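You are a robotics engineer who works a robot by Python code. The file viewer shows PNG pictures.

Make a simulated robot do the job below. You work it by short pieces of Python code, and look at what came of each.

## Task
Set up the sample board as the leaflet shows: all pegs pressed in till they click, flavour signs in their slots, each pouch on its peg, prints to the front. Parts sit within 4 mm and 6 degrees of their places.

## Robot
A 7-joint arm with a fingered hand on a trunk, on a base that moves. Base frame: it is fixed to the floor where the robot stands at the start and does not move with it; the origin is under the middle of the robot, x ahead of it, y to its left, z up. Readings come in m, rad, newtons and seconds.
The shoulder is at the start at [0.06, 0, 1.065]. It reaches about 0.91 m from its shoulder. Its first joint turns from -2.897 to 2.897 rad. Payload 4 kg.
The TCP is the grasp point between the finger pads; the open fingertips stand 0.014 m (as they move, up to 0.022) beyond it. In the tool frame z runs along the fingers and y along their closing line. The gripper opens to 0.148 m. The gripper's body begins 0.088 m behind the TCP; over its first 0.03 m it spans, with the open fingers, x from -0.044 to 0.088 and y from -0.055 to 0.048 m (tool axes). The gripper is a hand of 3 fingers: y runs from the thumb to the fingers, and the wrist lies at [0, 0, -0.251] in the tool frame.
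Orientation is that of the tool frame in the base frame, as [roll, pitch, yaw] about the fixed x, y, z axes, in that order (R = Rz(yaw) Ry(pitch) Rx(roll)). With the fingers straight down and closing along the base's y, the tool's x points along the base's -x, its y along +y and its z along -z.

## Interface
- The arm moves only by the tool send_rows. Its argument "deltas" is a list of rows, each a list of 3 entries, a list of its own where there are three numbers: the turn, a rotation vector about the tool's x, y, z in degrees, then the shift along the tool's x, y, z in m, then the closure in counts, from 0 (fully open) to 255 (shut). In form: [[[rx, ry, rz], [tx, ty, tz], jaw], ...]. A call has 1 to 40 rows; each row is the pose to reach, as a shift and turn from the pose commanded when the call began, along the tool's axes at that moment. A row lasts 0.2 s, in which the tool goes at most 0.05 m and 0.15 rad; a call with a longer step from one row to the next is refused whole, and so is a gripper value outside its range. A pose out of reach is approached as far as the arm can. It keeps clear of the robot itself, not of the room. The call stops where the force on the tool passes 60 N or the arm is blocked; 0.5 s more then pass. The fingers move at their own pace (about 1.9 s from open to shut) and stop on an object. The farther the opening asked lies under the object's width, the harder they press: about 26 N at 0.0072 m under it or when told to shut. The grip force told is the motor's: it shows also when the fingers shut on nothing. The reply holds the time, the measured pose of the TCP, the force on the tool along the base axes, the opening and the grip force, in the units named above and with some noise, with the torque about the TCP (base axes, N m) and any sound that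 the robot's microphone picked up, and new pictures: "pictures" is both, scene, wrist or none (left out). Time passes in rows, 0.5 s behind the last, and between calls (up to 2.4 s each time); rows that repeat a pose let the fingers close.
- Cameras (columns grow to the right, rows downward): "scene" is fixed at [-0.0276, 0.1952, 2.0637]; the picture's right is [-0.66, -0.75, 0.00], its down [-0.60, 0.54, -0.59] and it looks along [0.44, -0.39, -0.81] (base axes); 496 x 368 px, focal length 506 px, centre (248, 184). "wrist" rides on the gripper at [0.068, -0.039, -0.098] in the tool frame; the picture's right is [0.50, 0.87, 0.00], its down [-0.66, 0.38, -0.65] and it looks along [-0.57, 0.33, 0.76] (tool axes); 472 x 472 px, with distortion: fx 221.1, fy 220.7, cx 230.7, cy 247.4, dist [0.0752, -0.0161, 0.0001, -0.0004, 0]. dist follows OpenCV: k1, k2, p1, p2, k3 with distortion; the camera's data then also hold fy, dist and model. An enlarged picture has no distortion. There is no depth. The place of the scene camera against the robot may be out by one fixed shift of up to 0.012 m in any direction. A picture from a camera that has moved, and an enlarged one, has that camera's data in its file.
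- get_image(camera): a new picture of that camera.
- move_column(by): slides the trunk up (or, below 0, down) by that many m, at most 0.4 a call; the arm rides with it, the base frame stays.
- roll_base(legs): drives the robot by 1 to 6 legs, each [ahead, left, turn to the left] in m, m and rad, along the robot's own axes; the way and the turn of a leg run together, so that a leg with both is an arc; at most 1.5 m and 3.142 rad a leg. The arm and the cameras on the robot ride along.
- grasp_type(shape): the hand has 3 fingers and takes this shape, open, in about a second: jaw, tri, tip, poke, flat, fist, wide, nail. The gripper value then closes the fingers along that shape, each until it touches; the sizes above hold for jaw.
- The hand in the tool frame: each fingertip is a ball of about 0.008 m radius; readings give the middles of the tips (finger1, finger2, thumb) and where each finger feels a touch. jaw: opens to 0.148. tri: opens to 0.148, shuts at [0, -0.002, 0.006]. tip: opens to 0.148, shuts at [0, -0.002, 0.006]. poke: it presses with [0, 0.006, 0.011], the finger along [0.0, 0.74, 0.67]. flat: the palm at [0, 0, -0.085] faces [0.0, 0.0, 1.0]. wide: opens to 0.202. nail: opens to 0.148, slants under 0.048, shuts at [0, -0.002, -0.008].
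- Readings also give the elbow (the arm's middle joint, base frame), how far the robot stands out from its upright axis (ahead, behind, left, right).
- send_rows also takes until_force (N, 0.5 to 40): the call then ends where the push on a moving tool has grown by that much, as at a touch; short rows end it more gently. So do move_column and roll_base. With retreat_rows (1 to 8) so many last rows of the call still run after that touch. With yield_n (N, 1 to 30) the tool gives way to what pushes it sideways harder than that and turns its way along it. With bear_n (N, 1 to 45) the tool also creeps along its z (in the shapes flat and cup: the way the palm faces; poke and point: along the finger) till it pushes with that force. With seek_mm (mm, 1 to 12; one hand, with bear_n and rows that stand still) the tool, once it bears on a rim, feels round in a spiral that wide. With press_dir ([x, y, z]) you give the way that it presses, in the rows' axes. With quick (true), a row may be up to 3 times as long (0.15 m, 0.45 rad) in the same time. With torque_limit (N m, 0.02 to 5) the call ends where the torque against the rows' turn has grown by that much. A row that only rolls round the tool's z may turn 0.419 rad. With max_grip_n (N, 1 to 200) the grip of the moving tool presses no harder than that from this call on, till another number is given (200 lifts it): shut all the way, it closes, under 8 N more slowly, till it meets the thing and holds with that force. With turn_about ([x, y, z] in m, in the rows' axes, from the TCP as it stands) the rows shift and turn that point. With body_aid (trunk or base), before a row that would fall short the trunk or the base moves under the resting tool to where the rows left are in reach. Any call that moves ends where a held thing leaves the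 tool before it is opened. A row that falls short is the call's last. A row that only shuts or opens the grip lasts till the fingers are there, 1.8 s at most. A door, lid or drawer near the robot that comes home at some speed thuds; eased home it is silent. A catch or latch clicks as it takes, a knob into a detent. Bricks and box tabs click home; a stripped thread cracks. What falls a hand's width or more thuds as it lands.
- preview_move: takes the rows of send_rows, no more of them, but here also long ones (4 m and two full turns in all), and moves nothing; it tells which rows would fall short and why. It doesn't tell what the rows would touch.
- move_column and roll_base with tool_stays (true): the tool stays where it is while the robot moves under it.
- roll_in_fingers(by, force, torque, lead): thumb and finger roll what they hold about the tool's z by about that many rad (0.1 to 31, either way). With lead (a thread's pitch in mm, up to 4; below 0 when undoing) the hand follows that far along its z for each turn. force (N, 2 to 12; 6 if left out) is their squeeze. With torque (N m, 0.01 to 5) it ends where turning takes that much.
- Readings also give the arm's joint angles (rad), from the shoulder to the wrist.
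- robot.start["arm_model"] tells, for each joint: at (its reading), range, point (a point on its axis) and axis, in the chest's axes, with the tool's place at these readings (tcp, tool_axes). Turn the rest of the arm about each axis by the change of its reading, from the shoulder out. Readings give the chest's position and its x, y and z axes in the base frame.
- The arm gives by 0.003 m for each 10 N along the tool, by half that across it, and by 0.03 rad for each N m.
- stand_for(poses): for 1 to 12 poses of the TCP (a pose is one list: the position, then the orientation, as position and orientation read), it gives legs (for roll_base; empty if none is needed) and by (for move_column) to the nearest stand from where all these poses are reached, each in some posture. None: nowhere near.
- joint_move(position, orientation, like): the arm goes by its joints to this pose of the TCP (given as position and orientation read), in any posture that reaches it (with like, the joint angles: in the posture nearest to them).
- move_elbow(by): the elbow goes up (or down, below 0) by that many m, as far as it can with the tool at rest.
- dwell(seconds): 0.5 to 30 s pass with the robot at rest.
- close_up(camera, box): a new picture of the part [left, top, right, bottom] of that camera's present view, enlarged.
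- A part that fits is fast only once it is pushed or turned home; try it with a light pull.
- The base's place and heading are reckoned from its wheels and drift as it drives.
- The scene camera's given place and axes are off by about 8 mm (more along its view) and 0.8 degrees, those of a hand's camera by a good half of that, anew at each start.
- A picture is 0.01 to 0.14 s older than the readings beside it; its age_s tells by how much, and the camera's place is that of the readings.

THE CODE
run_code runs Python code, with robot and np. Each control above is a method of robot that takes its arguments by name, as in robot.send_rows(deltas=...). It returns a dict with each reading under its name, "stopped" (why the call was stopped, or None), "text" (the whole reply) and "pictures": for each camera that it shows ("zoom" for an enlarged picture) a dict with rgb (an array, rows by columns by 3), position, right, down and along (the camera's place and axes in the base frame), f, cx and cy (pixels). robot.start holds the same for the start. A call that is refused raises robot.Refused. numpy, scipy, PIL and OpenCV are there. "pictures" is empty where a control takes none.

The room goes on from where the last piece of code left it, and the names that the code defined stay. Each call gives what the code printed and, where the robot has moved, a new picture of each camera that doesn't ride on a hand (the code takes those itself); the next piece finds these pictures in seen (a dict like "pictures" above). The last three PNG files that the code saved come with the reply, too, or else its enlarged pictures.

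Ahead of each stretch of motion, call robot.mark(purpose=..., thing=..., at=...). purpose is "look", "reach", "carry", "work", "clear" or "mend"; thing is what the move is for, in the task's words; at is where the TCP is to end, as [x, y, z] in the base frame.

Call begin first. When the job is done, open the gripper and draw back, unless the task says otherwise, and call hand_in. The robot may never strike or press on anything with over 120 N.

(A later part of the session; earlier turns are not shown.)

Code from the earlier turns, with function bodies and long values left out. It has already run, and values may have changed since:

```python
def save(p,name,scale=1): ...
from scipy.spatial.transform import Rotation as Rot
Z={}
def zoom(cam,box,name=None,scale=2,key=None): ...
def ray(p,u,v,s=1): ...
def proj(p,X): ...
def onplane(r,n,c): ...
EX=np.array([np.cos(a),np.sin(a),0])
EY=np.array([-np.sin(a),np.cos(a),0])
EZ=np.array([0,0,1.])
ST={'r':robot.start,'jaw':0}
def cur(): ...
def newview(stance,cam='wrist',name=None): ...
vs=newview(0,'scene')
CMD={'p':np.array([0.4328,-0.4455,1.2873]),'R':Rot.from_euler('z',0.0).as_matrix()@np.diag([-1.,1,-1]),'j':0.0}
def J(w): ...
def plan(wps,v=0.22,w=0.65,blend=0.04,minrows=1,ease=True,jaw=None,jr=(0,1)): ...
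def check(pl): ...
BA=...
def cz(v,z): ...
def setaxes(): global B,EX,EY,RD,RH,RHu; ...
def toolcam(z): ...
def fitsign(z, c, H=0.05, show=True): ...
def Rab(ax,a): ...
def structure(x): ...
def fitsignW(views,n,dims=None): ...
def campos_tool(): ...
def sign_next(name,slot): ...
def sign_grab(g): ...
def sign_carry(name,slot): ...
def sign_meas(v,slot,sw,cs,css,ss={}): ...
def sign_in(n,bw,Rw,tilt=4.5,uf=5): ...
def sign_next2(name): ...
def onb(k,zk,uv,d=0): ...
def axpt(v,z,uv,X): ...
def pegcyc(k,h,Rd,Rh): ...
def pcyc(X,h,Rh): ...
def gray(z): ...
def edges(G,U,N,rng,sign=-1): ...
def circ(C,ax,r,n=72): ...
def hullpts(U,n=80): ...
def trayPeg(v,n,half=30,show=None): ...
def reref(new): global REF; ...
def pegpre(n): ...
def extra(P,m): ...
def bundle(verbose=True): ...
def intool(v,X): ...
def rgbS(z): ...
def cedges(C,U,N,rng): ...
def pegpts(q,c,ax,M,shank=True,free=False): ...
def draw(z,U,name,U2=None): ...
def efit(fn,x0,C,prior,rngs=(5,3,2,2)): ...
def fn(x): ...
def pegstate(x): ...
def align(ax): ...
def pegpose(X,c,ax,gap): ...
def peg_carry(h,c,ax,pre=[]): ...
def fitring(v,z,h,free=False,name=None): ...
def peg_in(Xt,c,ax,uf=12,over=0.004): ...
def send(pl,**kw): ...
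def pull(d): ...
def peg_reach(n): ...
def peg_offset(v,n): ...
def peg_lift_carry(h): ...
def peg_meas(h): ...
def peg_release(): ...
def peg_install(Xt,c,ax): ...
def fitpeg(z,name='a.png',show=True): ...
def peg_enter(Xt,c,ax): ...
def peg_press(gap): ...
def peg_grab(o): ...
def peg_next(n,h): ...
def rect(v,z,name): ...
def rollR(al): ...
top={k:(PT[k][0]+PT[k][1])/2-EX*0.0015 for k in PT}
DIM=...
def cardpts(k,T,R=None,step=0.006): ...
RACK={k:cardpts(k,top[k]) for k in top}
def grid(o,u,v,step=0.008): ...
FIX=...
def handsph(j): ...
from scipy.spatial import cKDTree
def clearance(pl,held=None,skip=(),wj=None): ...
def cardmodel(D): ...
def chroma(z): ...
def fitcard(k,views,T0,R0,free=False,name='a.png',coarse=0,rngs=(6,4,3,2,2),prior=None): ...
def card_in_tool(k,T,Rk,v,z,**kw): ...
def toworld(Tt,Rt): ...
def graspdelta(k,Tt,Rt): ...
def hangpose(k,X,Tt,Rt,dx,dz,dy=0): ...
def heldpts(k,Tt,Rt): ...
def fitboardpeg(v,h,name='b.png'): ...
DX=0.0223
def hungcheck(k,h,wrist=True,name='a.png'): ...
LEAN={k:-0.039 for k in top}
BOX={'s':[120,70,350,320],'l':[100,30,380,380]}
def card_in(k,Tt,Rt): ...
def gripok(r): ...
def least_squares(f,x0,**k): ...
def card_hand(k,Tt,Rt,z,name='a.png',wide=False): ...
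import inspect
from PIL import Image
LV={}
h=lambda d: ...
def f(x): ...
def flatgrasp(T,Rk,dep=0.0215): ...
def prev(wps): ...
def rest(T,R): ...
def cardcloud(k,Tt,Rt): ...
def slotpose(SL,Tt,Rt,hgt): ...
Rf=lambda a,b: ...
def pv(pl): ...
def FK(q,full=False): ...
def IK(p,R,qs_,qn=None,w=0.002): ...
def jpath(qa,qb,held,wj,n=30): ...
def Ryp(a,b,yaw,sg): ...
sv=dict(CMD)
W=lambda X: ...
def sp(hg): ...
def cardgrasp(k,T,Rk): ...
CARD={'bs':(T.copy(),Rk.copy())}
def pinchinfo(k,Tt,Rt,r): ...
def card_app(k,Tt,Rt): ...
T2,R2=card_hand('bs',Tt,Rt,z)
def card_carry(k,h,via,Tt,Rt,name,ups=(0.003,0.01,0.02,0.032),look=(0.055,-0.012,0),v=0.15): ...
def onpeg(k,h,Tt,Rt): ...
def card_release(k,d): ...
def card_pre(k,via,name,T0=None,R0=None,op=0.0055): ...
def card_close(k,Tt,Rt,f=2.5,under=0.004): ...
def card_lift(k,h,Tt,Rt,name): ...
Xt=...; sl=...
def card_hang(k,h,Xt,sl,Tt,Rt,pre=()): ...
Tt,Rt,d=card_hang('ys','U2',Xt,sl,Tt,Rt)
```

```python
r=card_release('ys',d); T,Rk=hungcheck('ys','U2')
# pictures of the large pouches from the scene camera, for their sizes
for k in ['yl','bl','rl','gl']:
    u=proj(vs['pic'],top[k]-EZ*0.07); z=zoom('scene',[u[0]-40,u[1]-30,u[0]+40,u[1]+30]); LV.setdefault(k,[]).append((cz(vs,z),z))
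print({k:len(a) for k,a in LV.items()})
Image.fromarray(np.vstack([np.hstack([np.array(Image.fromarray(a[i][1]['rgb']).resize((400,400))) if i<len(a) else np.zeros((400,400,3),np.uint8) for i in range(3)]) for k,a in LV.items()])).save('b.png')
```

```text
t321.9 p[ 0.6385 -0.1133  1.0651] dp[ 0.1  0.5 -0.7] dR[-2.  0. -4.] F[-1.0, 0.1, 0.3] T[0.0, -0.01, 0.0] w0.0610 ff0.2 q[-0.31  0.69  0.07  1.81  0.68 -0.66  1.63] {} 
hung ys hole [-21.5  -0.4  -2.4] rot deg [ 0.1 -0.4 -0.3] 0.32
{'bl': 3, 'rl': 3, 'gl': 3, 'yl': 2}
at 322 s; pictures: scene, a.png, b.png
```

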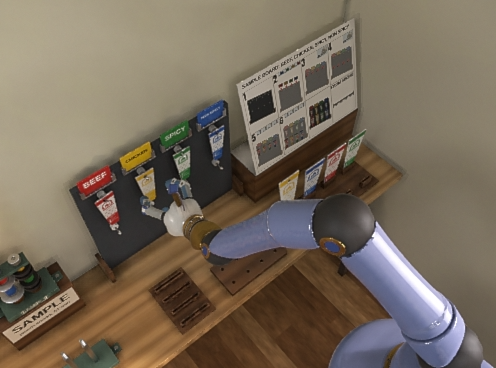

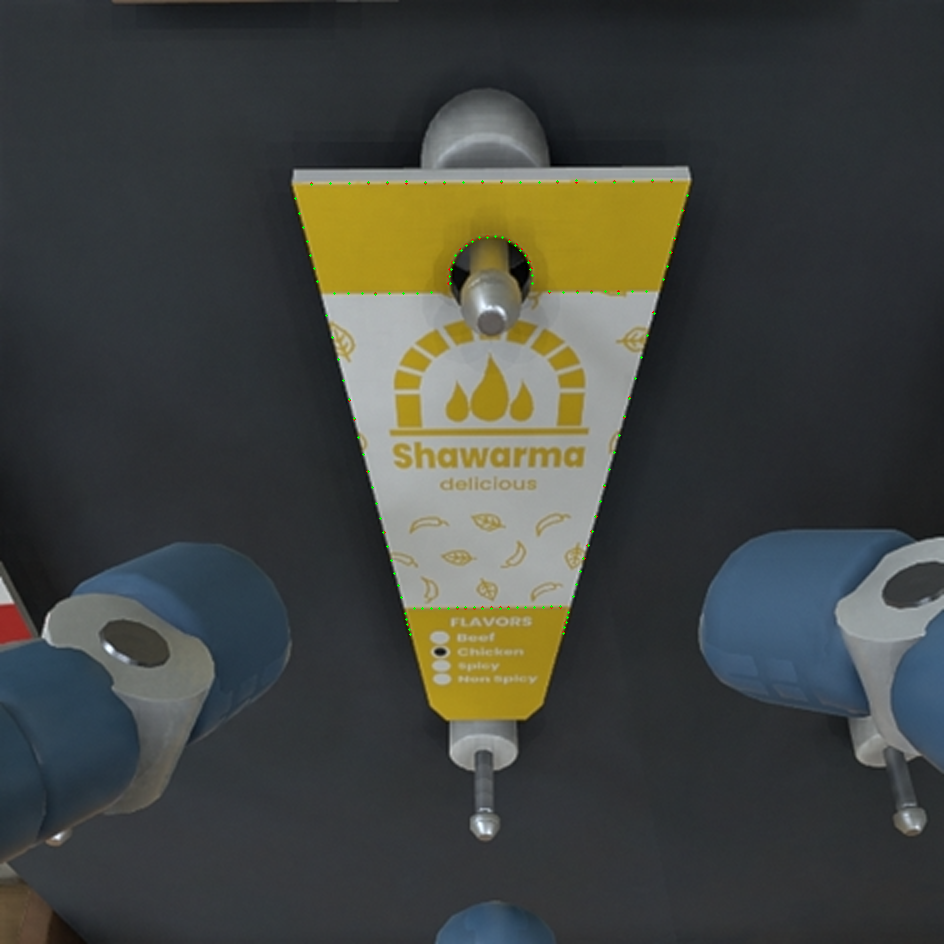

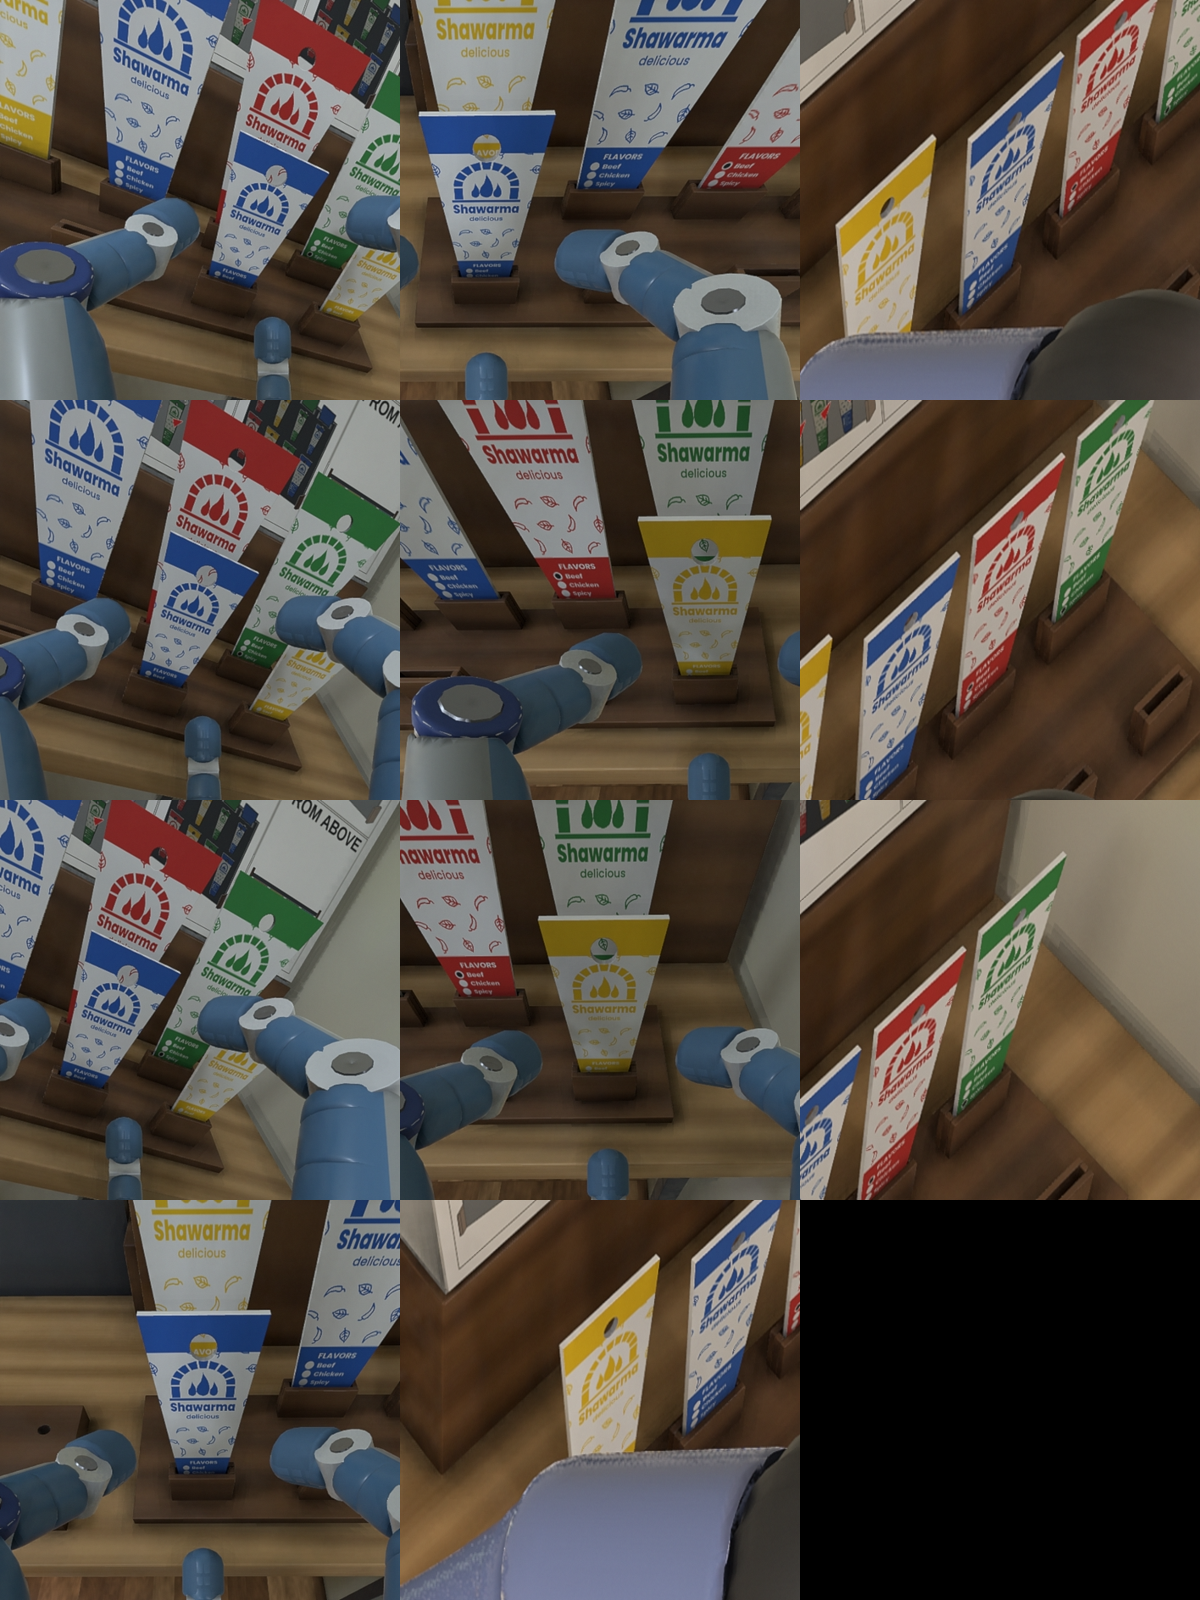

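```python
src=inspect.getsource(fitcard).replace("keys=['t','hd','rh','b1','b2']","keys=['t','hd','rh','b1','b2']+(['w'] if free=='w' else [])")
exec(src)
base=dict(w=.072,t=.1065,H=.1697,b1=.02025,b2=.1133,hd=.0177,rh=.0055,dmax=.135,d0=0.052)
LEAN['yl']=0.056; OUT={}
for k in ['gl','rl','bl']:
    DIM['l']=dict(base); R0=Rab(EY,LEAN[k])@B; T0=top[k]-EX*0.0015+EZ*0.0004
    T,Rk,res_=fitcard(k,LV[k],T0,R0,name=None,rngs=(8,6,4,3))
    T,Rk,res_=fitcard(k,LV[k],T,Rk,free='w',name='a.png' if k=='gl' else None,rngs=(5,4,3,2,2)); OUT[k]=(T,Rk)
    print(k,res_,np.round(T@B,4),np.round(np.degrees(Rot.from_matrix(B.T@Rk).as_rotvec()),1))
    if k=='gl':
        A_,_,_=cardmodel(DIM['l']); draw(LV[k][2][1],proj(LV[k][2][0],T+A_@Rk.T),'b.png')
DIM['l']=dict(base)
```

```text
{'t': np.float64(0.10628), 'hd': np.float64(0.01583), 'rh': np.float64(0.00533), 'b1': np.float64(0.02042), 'b2': np.float64(0.11392), 'w': np.float64(0.07263)}
gl 0.49 [ 0.5364 -0.6873  0.958 ] [ 0.1 -2.6  0.2]
{'t': np.float64(0.10749), 'hd': np.float64(0.01584), 'rh': np.float64(0.00532), 'b1': np.float64(0.02054), 'b2': np.float64(0.11371), 'w': np.float64(0.0726)}
rl 0.52 [ 0.5363 -0.6018  0.9581] [ 0.3 -2.6  0.4]
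{'t': np.float64(0.10832), 'hd': np.float64(0.0152), 'rh': np.float64(0.00558), 'b1': np.float64(0.01886), 'b2': np.float64(0.1128), 'w': np.float64(0.07225)}
bl 0.38 [ 0.537  -0.5157  0.956 ] [ 0.  -2.5  0.1]
at 322 s; pictures: a.png, b.png
```

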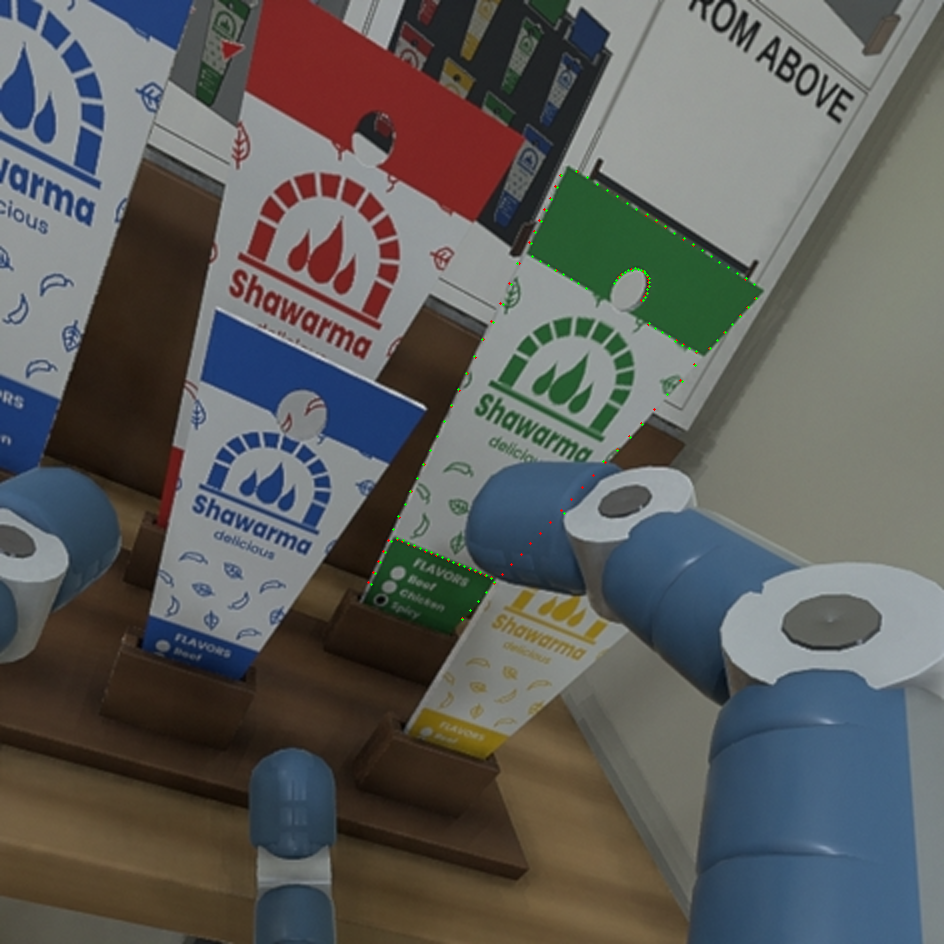

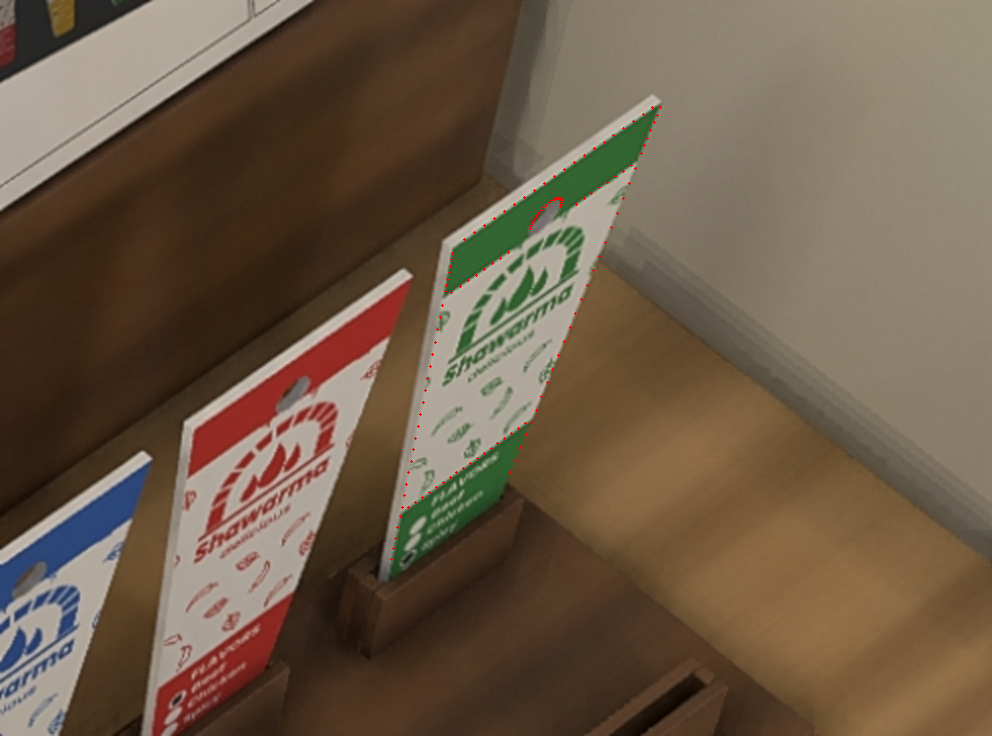

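```python
DIM['l']=dict(w=.0723,t=.1065,H=.170,b1=.0204,b2=.1136,hd=.0158,rh=.0055,dmax=.132,d0=0.056); BOX['l']=[91,10,371,290]
for k in ['gl','rl','bl']:
    T,Rk,res_=fitcard(k,LV[k],OUT[k][0],OUT[k][1],name=None,rngs=(6,4,3,2)); CARD[k]=(T,Rk); RACK[k]=cardpts(k,T+Rk[:,0]*0.0016,Rk,0.003); print(k,np.round(T@B,4),res_)
T,Rk,res_=fitcard('yl',LV['yl'],top['yl']-EX*0.0015,Rab(EY,0.05)@B,name=None,rngs=(8,6,4,3,2)); CARD['yl']=(T,Rk); RACK['yl']=cardpts('yl',T+Rk[:,0]*0.0016,Rk,0.003); print(np.round(T@B,4),np.round(np.degrees(Rot.from_matrix(B.T@Rk).as_rotvec()),1),res_)
Tt,Rt=card_pre('gl',[(0.52,-0.27,1.05),(0.44,-0.58,1.01)],'large green pouch',*CARD['gl'],op=0.004)
```

```text
gl [ 0.5364 -0.6874  0.958 ] 0.52
rl [ 0.5363 -0.6019  0.958 ] 0.48
bl [ 0.5369 -0.5157  0.9567] 0.46
[ 0.5507 -0.4288  0.9578] [0.5 2.9 0.1] 0.14
20 {'holders': 5.1}
t326.5 p[ 0.4569 -0.705   0.8807] dp[-0.   0.3 -0.4] dR[ 3.  4. -4.] F[0.5, -0.4, -0.8] T[0.02, 0.03, -0.01] w0.0783 ff0.0 q[ 0.87  1.23 -0.25  1.51 -1.03 -1.22  2.6 ] {} 
res 0.33
grasp in tool [13.3 -8.4 42.7] [-0.   0.2 -0.2]
at 327 s; pictures: scene, a.png
```

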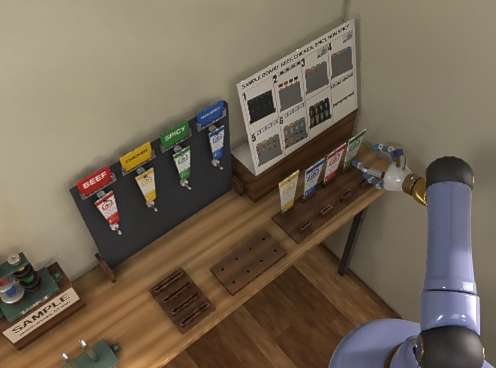

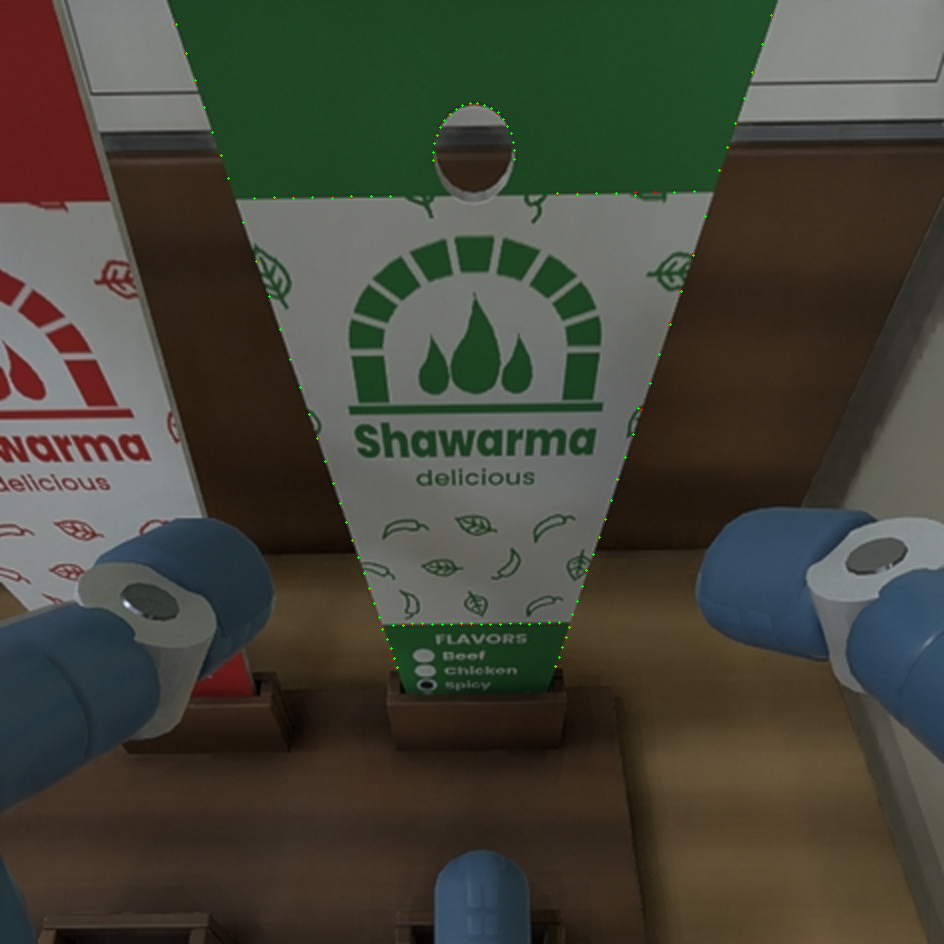

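```python
Tw,Rw=toworld(Tt,Rt); gp,gR,rc=cardgrasp('gl',Tw,Rw); cl=clearance(plan([(gp,gR)],v=0.025,ease=False)); print(cl,rc)
assert cl['rack rl']>0.5 and cl['holders']>2
Tt,Rt=card_app('gl',Tt,Rt)
z=Z['wc']; sv=dict(DIM['l']); T2,R2,res_=fitcard('gl',[(toolcam(z),z)],Tt,Rt,free=True,name='b.png'); print(np.round(T2*1000,1),res_); FREE=dict(DIM['l']); DIM['l']=sv
```

```text
{'holders': -0.0, 'rack rl': 0.4, 'rack gl': 0.2} 0.04351604448936047
Traceback (most recent call last):
  File "code153", line 3, in <module>
    assert cl['rack rl']>0.5 and cl['holders']>2
           ^^^^^^^^^^^^^^^^^^^^^^^^^^^^^^^^^^^^^
AssertionError
at 327 s; pictures: none, as the robot has not moved
```

```python
v=newview(2); save(v['pic'],'w.png',2)
u=proj(vs['pic'],CMD['p']-EX*0.03-EZ*0.02); zs=zoom('scene',[u[0]-32,u[1]-24,u[0]+32,u[1]+24],'b.png')
S=handsph(CMD['j'])[:45]; Sw=S[:,:3]@CMD['R'].T+CMD['p']; draw(zs,proj(cz(vs,zs),Sw),'b.png')
Sg=S[:,:3]@gR.T+gp
for nm,a in (('holders',FIX['holders']),('rl',RACK['rl'])):
    dd=cKDTree(a).query(Sg)[0]-S[:,3]; i=dd.argsort()[:4]; print(nm,i,np.round(dd[i]*1000,1),np.round(Sg[i]@B,4).tolist())
```

```text
holders [22 21 23 25] [ 6.7  7.5  8.8 10.3] [[0.4806, -0.6869, 0.8322], [0.4877, -0.6869, 0.8297], [0.4735, -0.6869, 0.8347], [0.4664, -0.6869, 0.8373]]
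rl [32 31 33 30] [0.4 0.6 3.1 3.6] [[0.5318, -0.6385, 0.9112], [0.5362, -0.642, 0.9077], [0.5274, -0.6351, 0.9146], [0.5406, -0.6454, 0.9042]]
at 327 s; pictures: w.png, b.png
```

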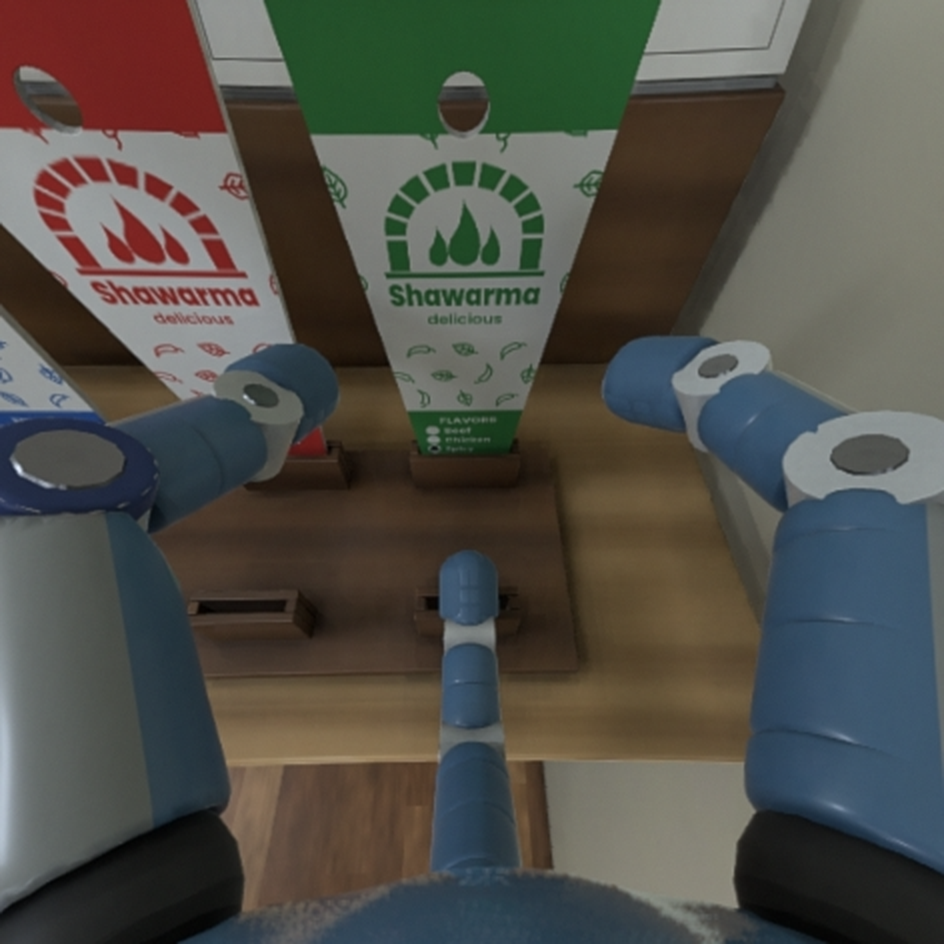

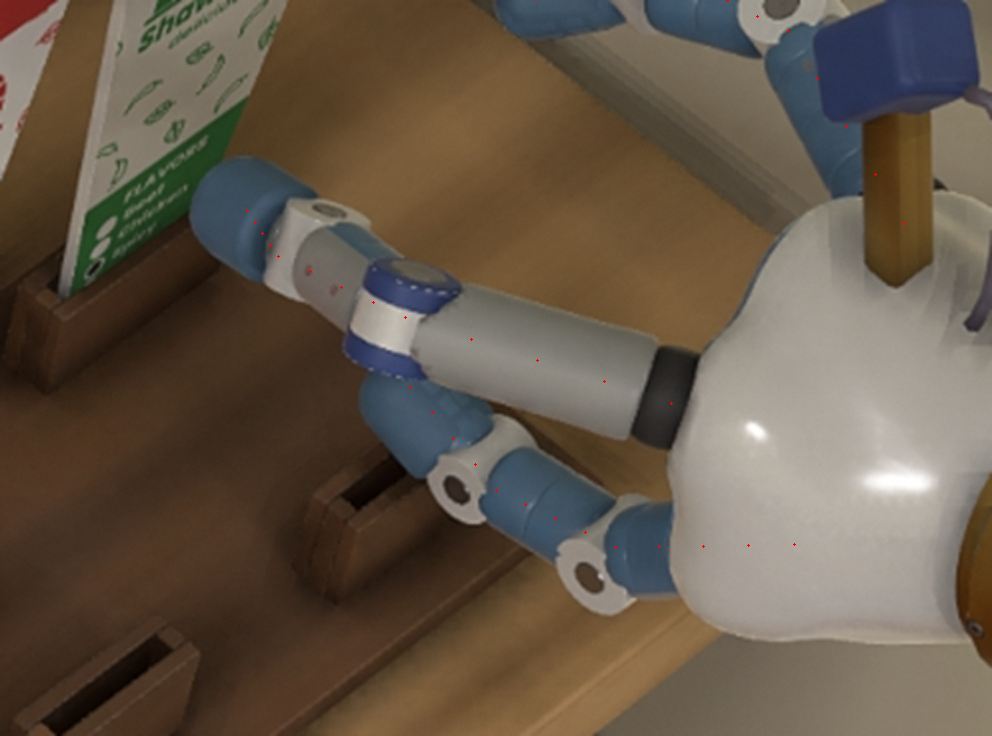

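```python
qs=cz(vs,zs); tp=toolcam(v['pic'])
def tl(X): return intool(v,X)
qw=cz(v,v['pic'])
for nm,uw,us in (('thumb distal',(260,395),(330,210)),('thumb prox',(68,458),(420,275))):
    r1=ray(qw,uw[0]/2,uw[1]/2); r2=ray(qs,us[0]/2,us[1]/2); A=np.c_[r1[1],-r2[1]]; t=np.linalg.lstsq(A,r2[0]-r1[0],rcond=None)[0]
    print(nm,np.round(tl(r1[0]+r1[1]*t[0])*1000,1),'gap',np.round(np.linalg.norm(r1[0]+r1[1]*t[0]-r2[0]-r2[1]*t[1])*1000,1))
e1=np.array([np.cos(np.pi/6),0.5,0]); s1=np.array([0.5,-np.cos(np.pi/6),0])
for nm,uw in (('f1 distal',(718,365)),('f1 prox',(868,455))):
    for off in (0.009,0.011):
        X=onplane(ray(tp,uw[0]/2,uw[1]/2),s1,off); print(nm,off,round(X@e1*1000,1),round(X[2]*1000,1))
# finger2 caps from the scene
e2=np.array([-np.cos(np.pi/6),0.5,0]); s2=np.array([-0.5,-np.cos(np.pi/6),0]); Rw_=CMD['R']
for nm,us in (('f2 distal',(457,488)),('f2 prox',(590,578))):
    X=onplane(ray(qs,us[0]/2,us[1]/2),Rw_@s2,(Rw_@s2)@CMD['p']+0.0095); print(nm,np.round(X@B,4),round(tl(X)@e2*1000,1),round(tl(X)[2]*1000,1))
print(ST['r']['fingertips'])
```

```text
thumb distal [  9.2 -52.5 -16.4] gap 0.4
thumb prox [ 10.6 -65.5 -47.8] gap 0.7
f1 distal 0.009 59.8 -13.0
f1 distal 0.011 59.0 -15.9
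f1 prox 0.009 64.2 -46.0
f1 prox 0.011 63.3 -47.7
f2 distal [ 0.4521 -0.6775  0.8309] 57.3 -13.4
f2 prox [ 0.4188 -0.6777  0.8355] 63.1 -46.5
[[0.041, 0.0243, 0.006], [-0.0404, 0.0241, 0.0053], [0.0005, -0.0462, 0.0057]]
at 327 s; pictures: none, as the robot has not moved
```

```python
exec(inspect.getsource(handsph).replace("min(rt+0.016,0.086)","min(rt+(0.008 if az==-90 else 0.012),0.086)"))
Tt,Rt=card_app('gl',Tt,Rt)
z=Z['wc']; sv=dict(DIM['l']); T2,R2,res_=fitcard('gl',[(toolcam(z),z)],Tt,Rt,free=True,name='b.png'); print(np.round(T2*1000,1),res_); FREE=dict(DIM['l']); DIM['l']=sv
```

```text
{'holders': 3.6, 'rack rl': 2.4, 'rack gl': 0.2}
t328.9 p[ 0.5007 -0.706   0.8838] dp[-1.6  0.3  0.7] dR[ 4.  1. -2.] F[0.2, 0.2, -0.6] T[-0.01, 0.01, 0.03] w0.0784 ff0.1 q[ 0.83  1.26 -0.22  1.39 -1.01 -1.13  2.65] {} 
top [ 63.8 -37.4 -14.6] 0.33 match 0.88
grasp in tool [-0.1 -0.4  0.1] [-0.2 -0.1  0. ]
tips in card (n,u,w) mm: f1 [  0.6 -42.  -54.6] thumb [  0.3  39.3 -54.3] f2 [ -23.9   -1.1 -120.6]
{'t': np.float64(0.11016), 'hd': np.float64(0.01584), 'rh': np.float64(0.00549), 'b1': np.float64(0.02041), 'b2': np.float64(0.11237)}
[ 63.9 -37.4 -14.6] 0.31
at 329 s; pictures: scene, a.png, b.png
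```

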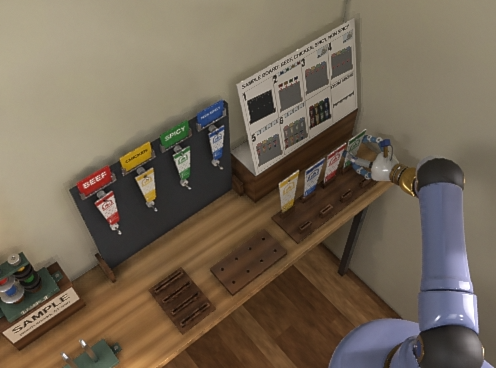

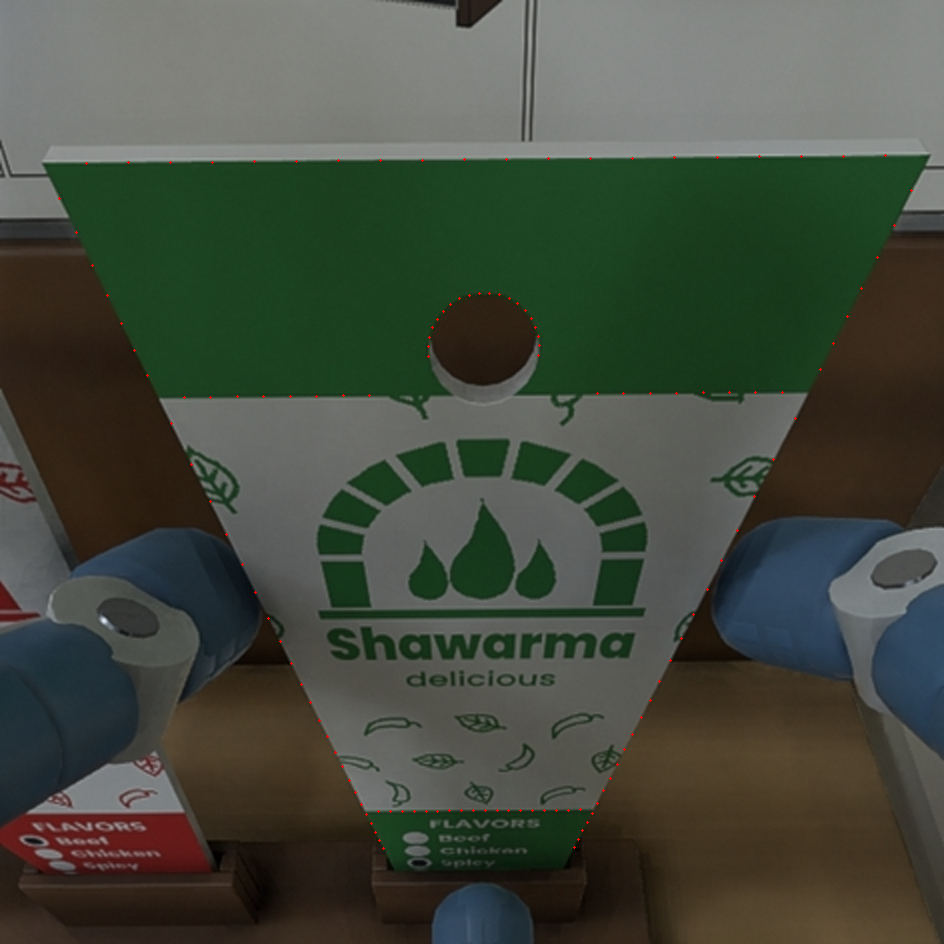

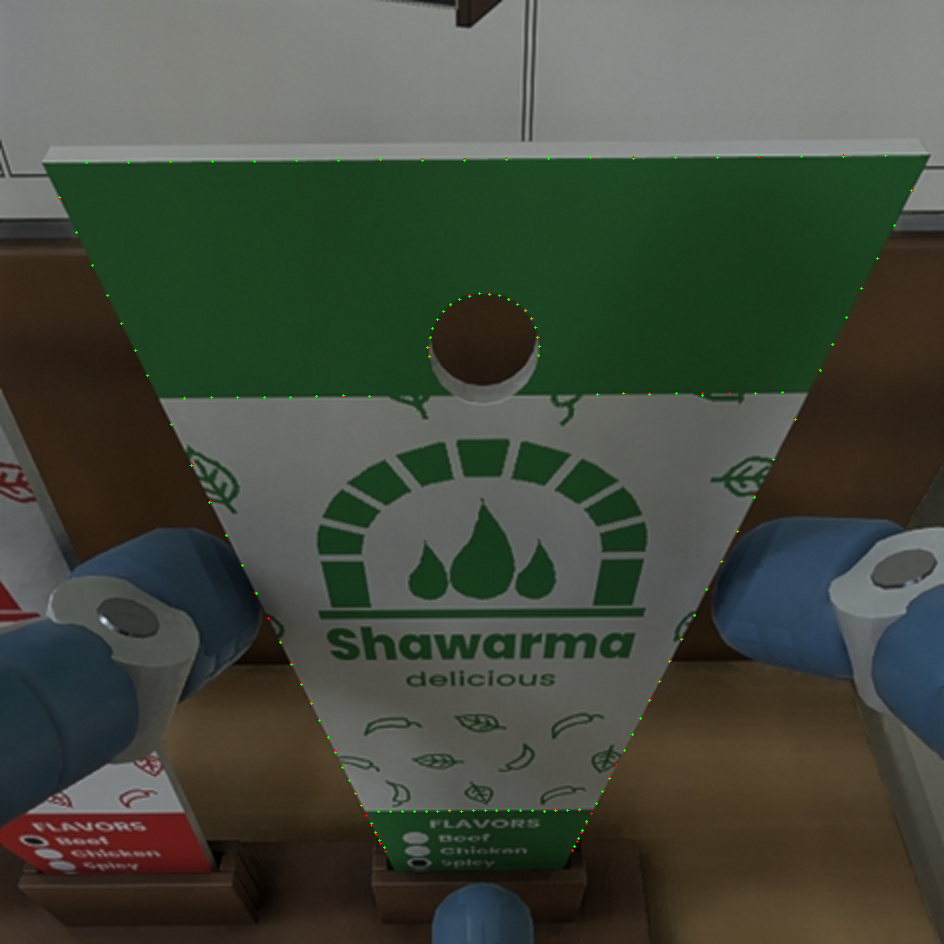

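```python
def card_close(k,Tt,Rt,f=2.8,under=0.004):
    p,R,rc=cardgrasp(k,Tt,Rt); n=Rt[:,0]; assert np.linalg.norm(p)<0.004 and Rot.from_matrix(R).magnitude()<0.03
    g=CMD['p']+CMD['R']@p; Rg=CMD['R'].copy(); wc=2*rc-0.016
    r=send([(g,Rg,J(wc-under))]*3,max_grip_n=f)
    z=zoom('wrist',BOX[k[1]],key='wc'); T2,R2=card_hand(k,Tt-p,Rt,z); pinchinfo(k,T2,R2,r); return r,T2,R2
r,Tt,Rt=card_close('gl',Tt,Rt)
```

```text
t330.4 p[ 0.5004 -0.7058  0.8838] dp[-1.4  0.1  0.3] dR[ 2.  1. -2.] F[0.2, 0.3, -0.6] T[0.02, -0.06, 0.0] w0.0666 ff0.7 q[ 0.83  1.26 -0.22  1.39 -1.01 -1.13  2.65] {'mean force': [-0.01, -0.22, 0.62], 'touch': [[0.0339, 0.015, 0.0064], None, [0.0041, -0.037, 0.0057]]} 
top [ 64.5 -36.  -14.8] 0.26 match 0.8
grasp in tool [0.3 0.4 0.1] [0.  0.1 0.5]
tips in card (n,u,w) mm: f1 [  0.5 -37.1 -56.8] thumb [ -0.1  36.7 -57.2] f2 [ -20.9   -0.1 -114.4]
touch [[0.6, -29.3, -55.9], None, [-0.2, 30.6, -55.9]]
at 330 s; pictures: scene, a.png
```

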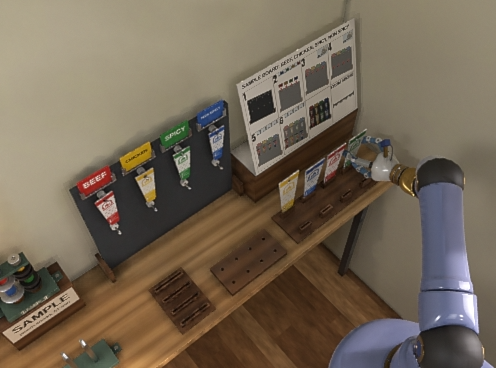

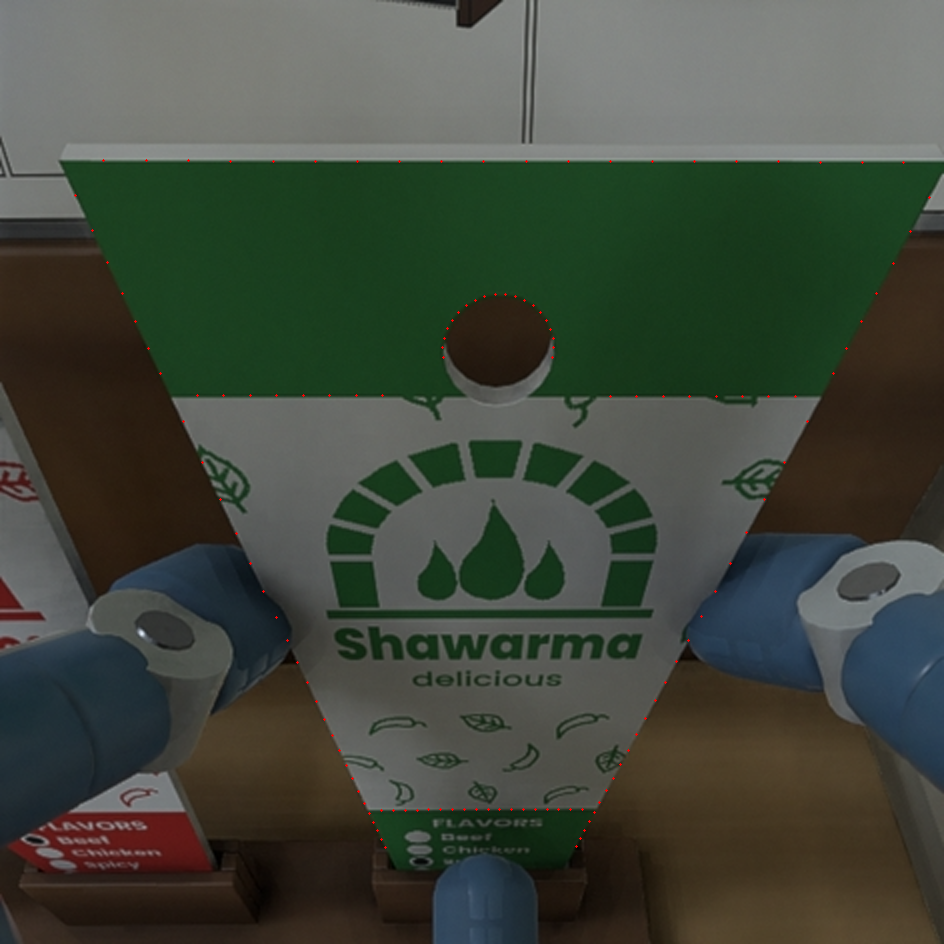

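```python
Tt,Rt=card_lift('gl','L3',Tt,Rt,'large green pouch')
```

```text
t331.6 p[ 0.5007 -0.7073  0.9014] dp[ 0.2 -1.2  0.7] dR[ 4.  1. -2.] F[0.4, 0.8, -0.4] T[0.0, 0.01, 0.02] w0.0674 ff1.2 q[ 0.81  1.22 -0.25  1.42 -1.   -1.14  2.67] {'touch': [[0.0346, 0.0154, 0.0056], None, [0.0041, -0.0367, 0.0064]]} 
top [ 64.4 -36.1 -14.5] 0.41 match 0.79
grasp in tool [0.2 0.4 0.4] [ 0.2 -0.1  0.3]
tips in card (n,u,w) mm: f1 [  0.2 -37.1 -56.7] thumb [ -0.2  36.7 -57. ] f2 [ -21.9    0.7 -114.1]
touch [[-0.4, -30.0, -55.1], None, [0.3, 30.3, -56.1]]
moved in grip [ 0.3  0.1 -0.1] [-0.1  0.1  0.2]
at 332 s; pictures: scene, a.png
```

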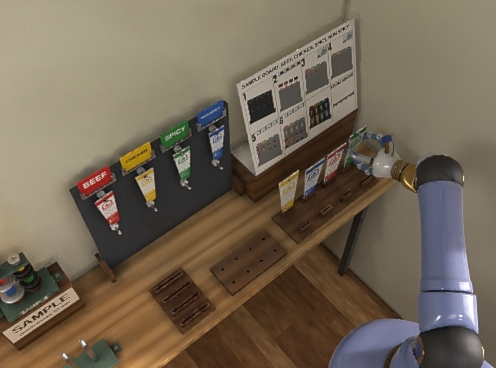

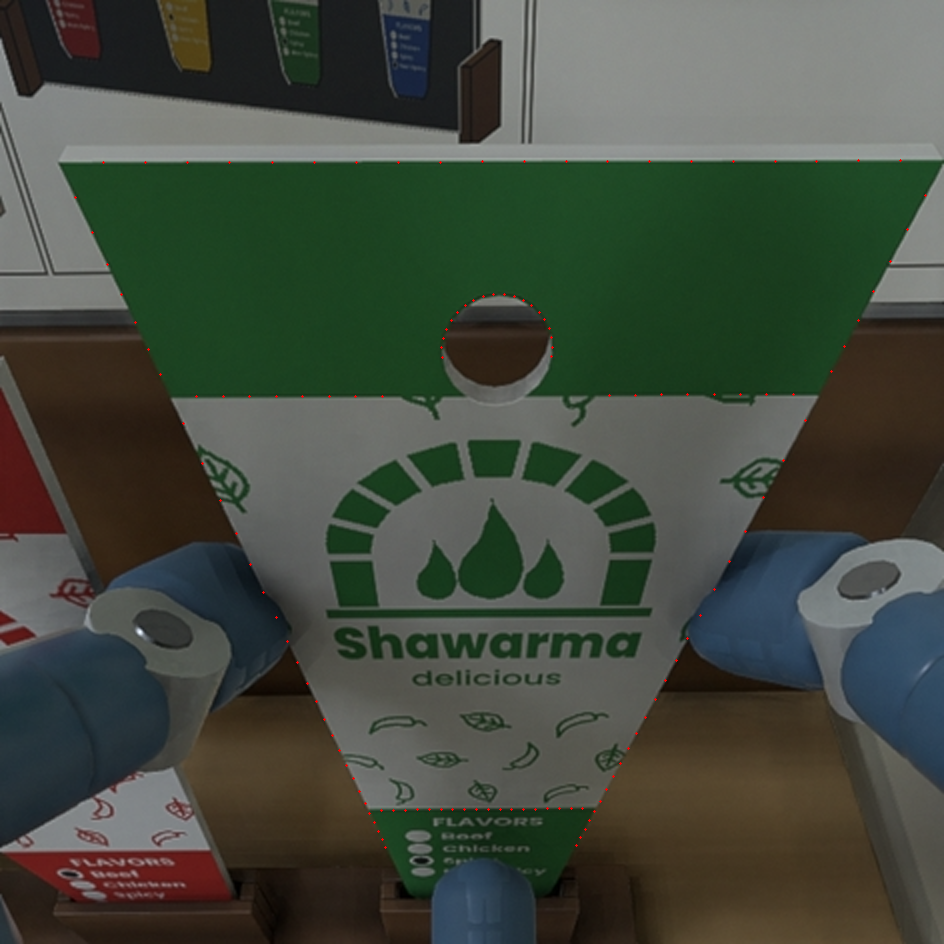

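```python
Tt,Rt,Xt,sl=card_carry('gl','L3',[(0.435,-0.70,0.94),(0.455,-0.36,0.94),(0.53,-0.24,0.93)],Tt,Rt,'large green pouch',ups=(0.004,0.014),look=(0.055,-0.014,0),v=0.16)
```

```text
25 {'table': 14.7, 'pegs': 16.1, 'holders': 6.5, 'rack rl': 4.2}
t336.9 p[ 0.6489 -0.2208  0.8902] dp[ 0.2  0.1 -2.1] dR[-1.  2.  3.] F[0.3, -0.2, -0.2] T[0.02, -0.03, -0.01] w0.0674 ff1.0 q[ 0.03  1.1   0.2   1.74  0.19 -0.94  1.84] {'touch': [[0.0351, 0.0151, 0.0061], None, [0.0045, -0.0371, 0.0067]]} 
top [ 64.7 -36.4 -14.8] 0.36 match 0.97
grasp in tool [0.7 0.3 0.6] [0.4 0.3 0.1]
tips in card (n,u,w) mm: f1 [ -0.2 -37.1 -57.3] thumb [ -0.4  36.7 -57.4] f2 [ -22.6    0.9 -114.4]
touch [[-0.0, -30.0, -55.3], None, [0.6, 30.5, -56.1]]
peg L3 [ 0.5 -0.   0.5 11.3 -6.6] res 0.81 in tool [ 81.1 -45.4  38.3]
at 337 s; pictures: scene, a.png, b.png
```

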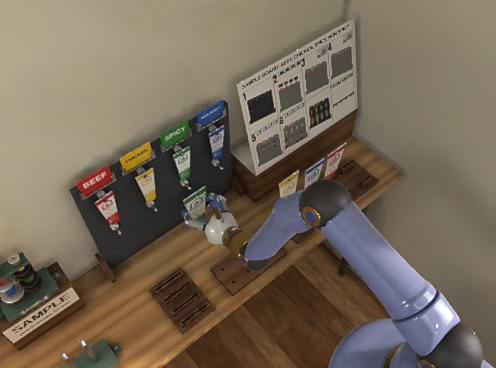

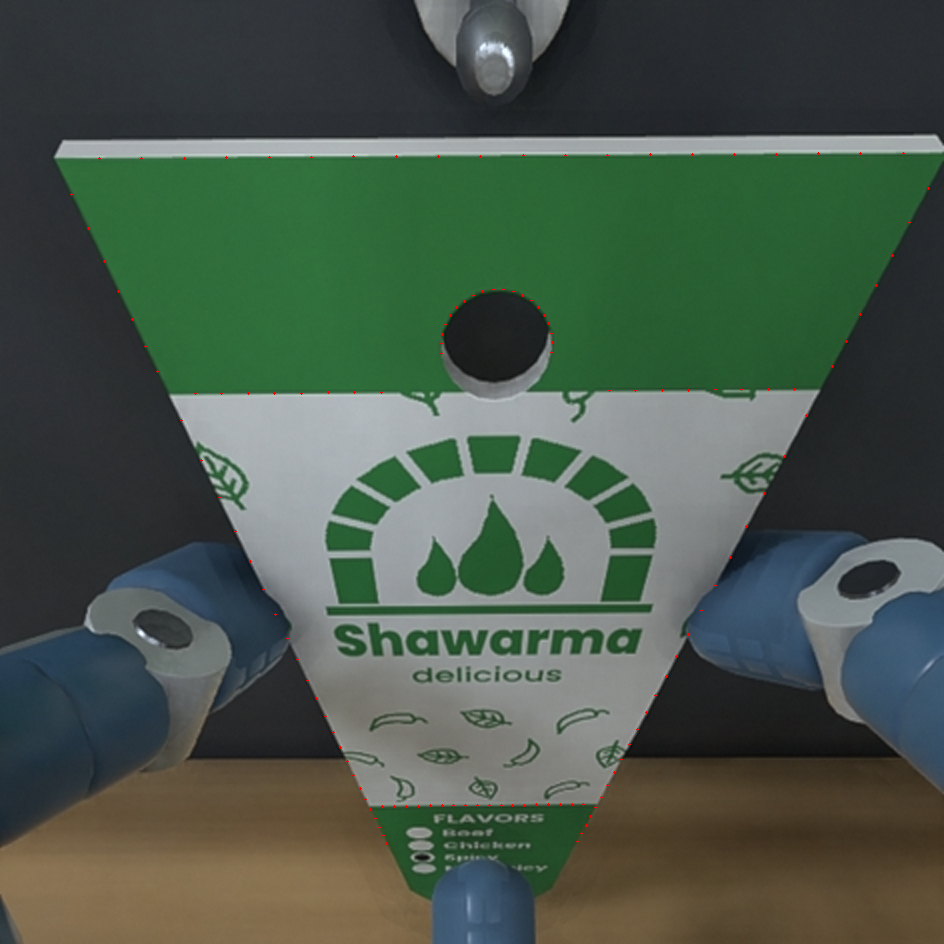

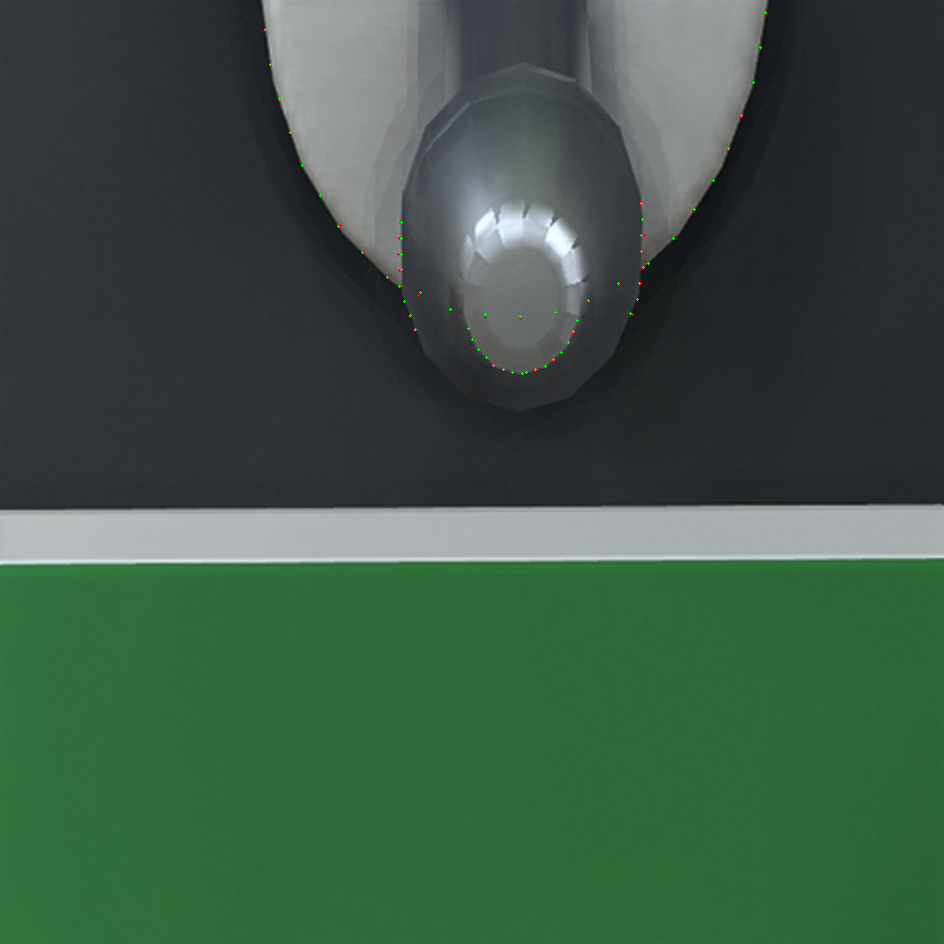

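```python
Tt,Rt,d=card_hang('gl','L3',Xt,sl,Tt,Rt)
```

```text
{'board': 11.7}
t339.2 p[ 0.6817 -0.222   0.9048] dp[ 0.3 -0.2  0.2] dR[ 1.  1. -4.] F[-0.1, 0.3, 0.3] T[0.0, 0.0, 0.01] w0.0673 ff1.4 q[ 0.03  1.11  0.2   1.62  0.22 -0.83  1.81] {'touch': [[0.0339, 0.0151, 0.0062], None, [0.004, -0.0371, 0.005]]} 
left [-0.4  0.3 -0.2]
top [ 64.8 -35.8 -14.5] 0.37 match 0.99
grasp in tool [ 0.3  0.1 -0.1] [-0.6 -0.1  1. ]
tips in card (n,u,w) mm: f1 [  1.  -37.1 -56.7] thumb [ -0.4  36.7 -57.5] f2 [ -21.2    0.  -114.4]
touch [[0.7, -29.3, -55.8], None, [-1.1, 30.8, -56.0]]
moved in grip [ 0.2 -0.5 -0.2] [ 0.5  0.8 -1. ]
peg L3 [-0.5 -0.9  1.5 14.5 11.3] res 0.38 in tool [ 60.1 -33.7   9.9]
hole from peg base (mm) [-19.7  -0.3  -2.5]
at 339 s; pictures: scene, a.png, b.png
```

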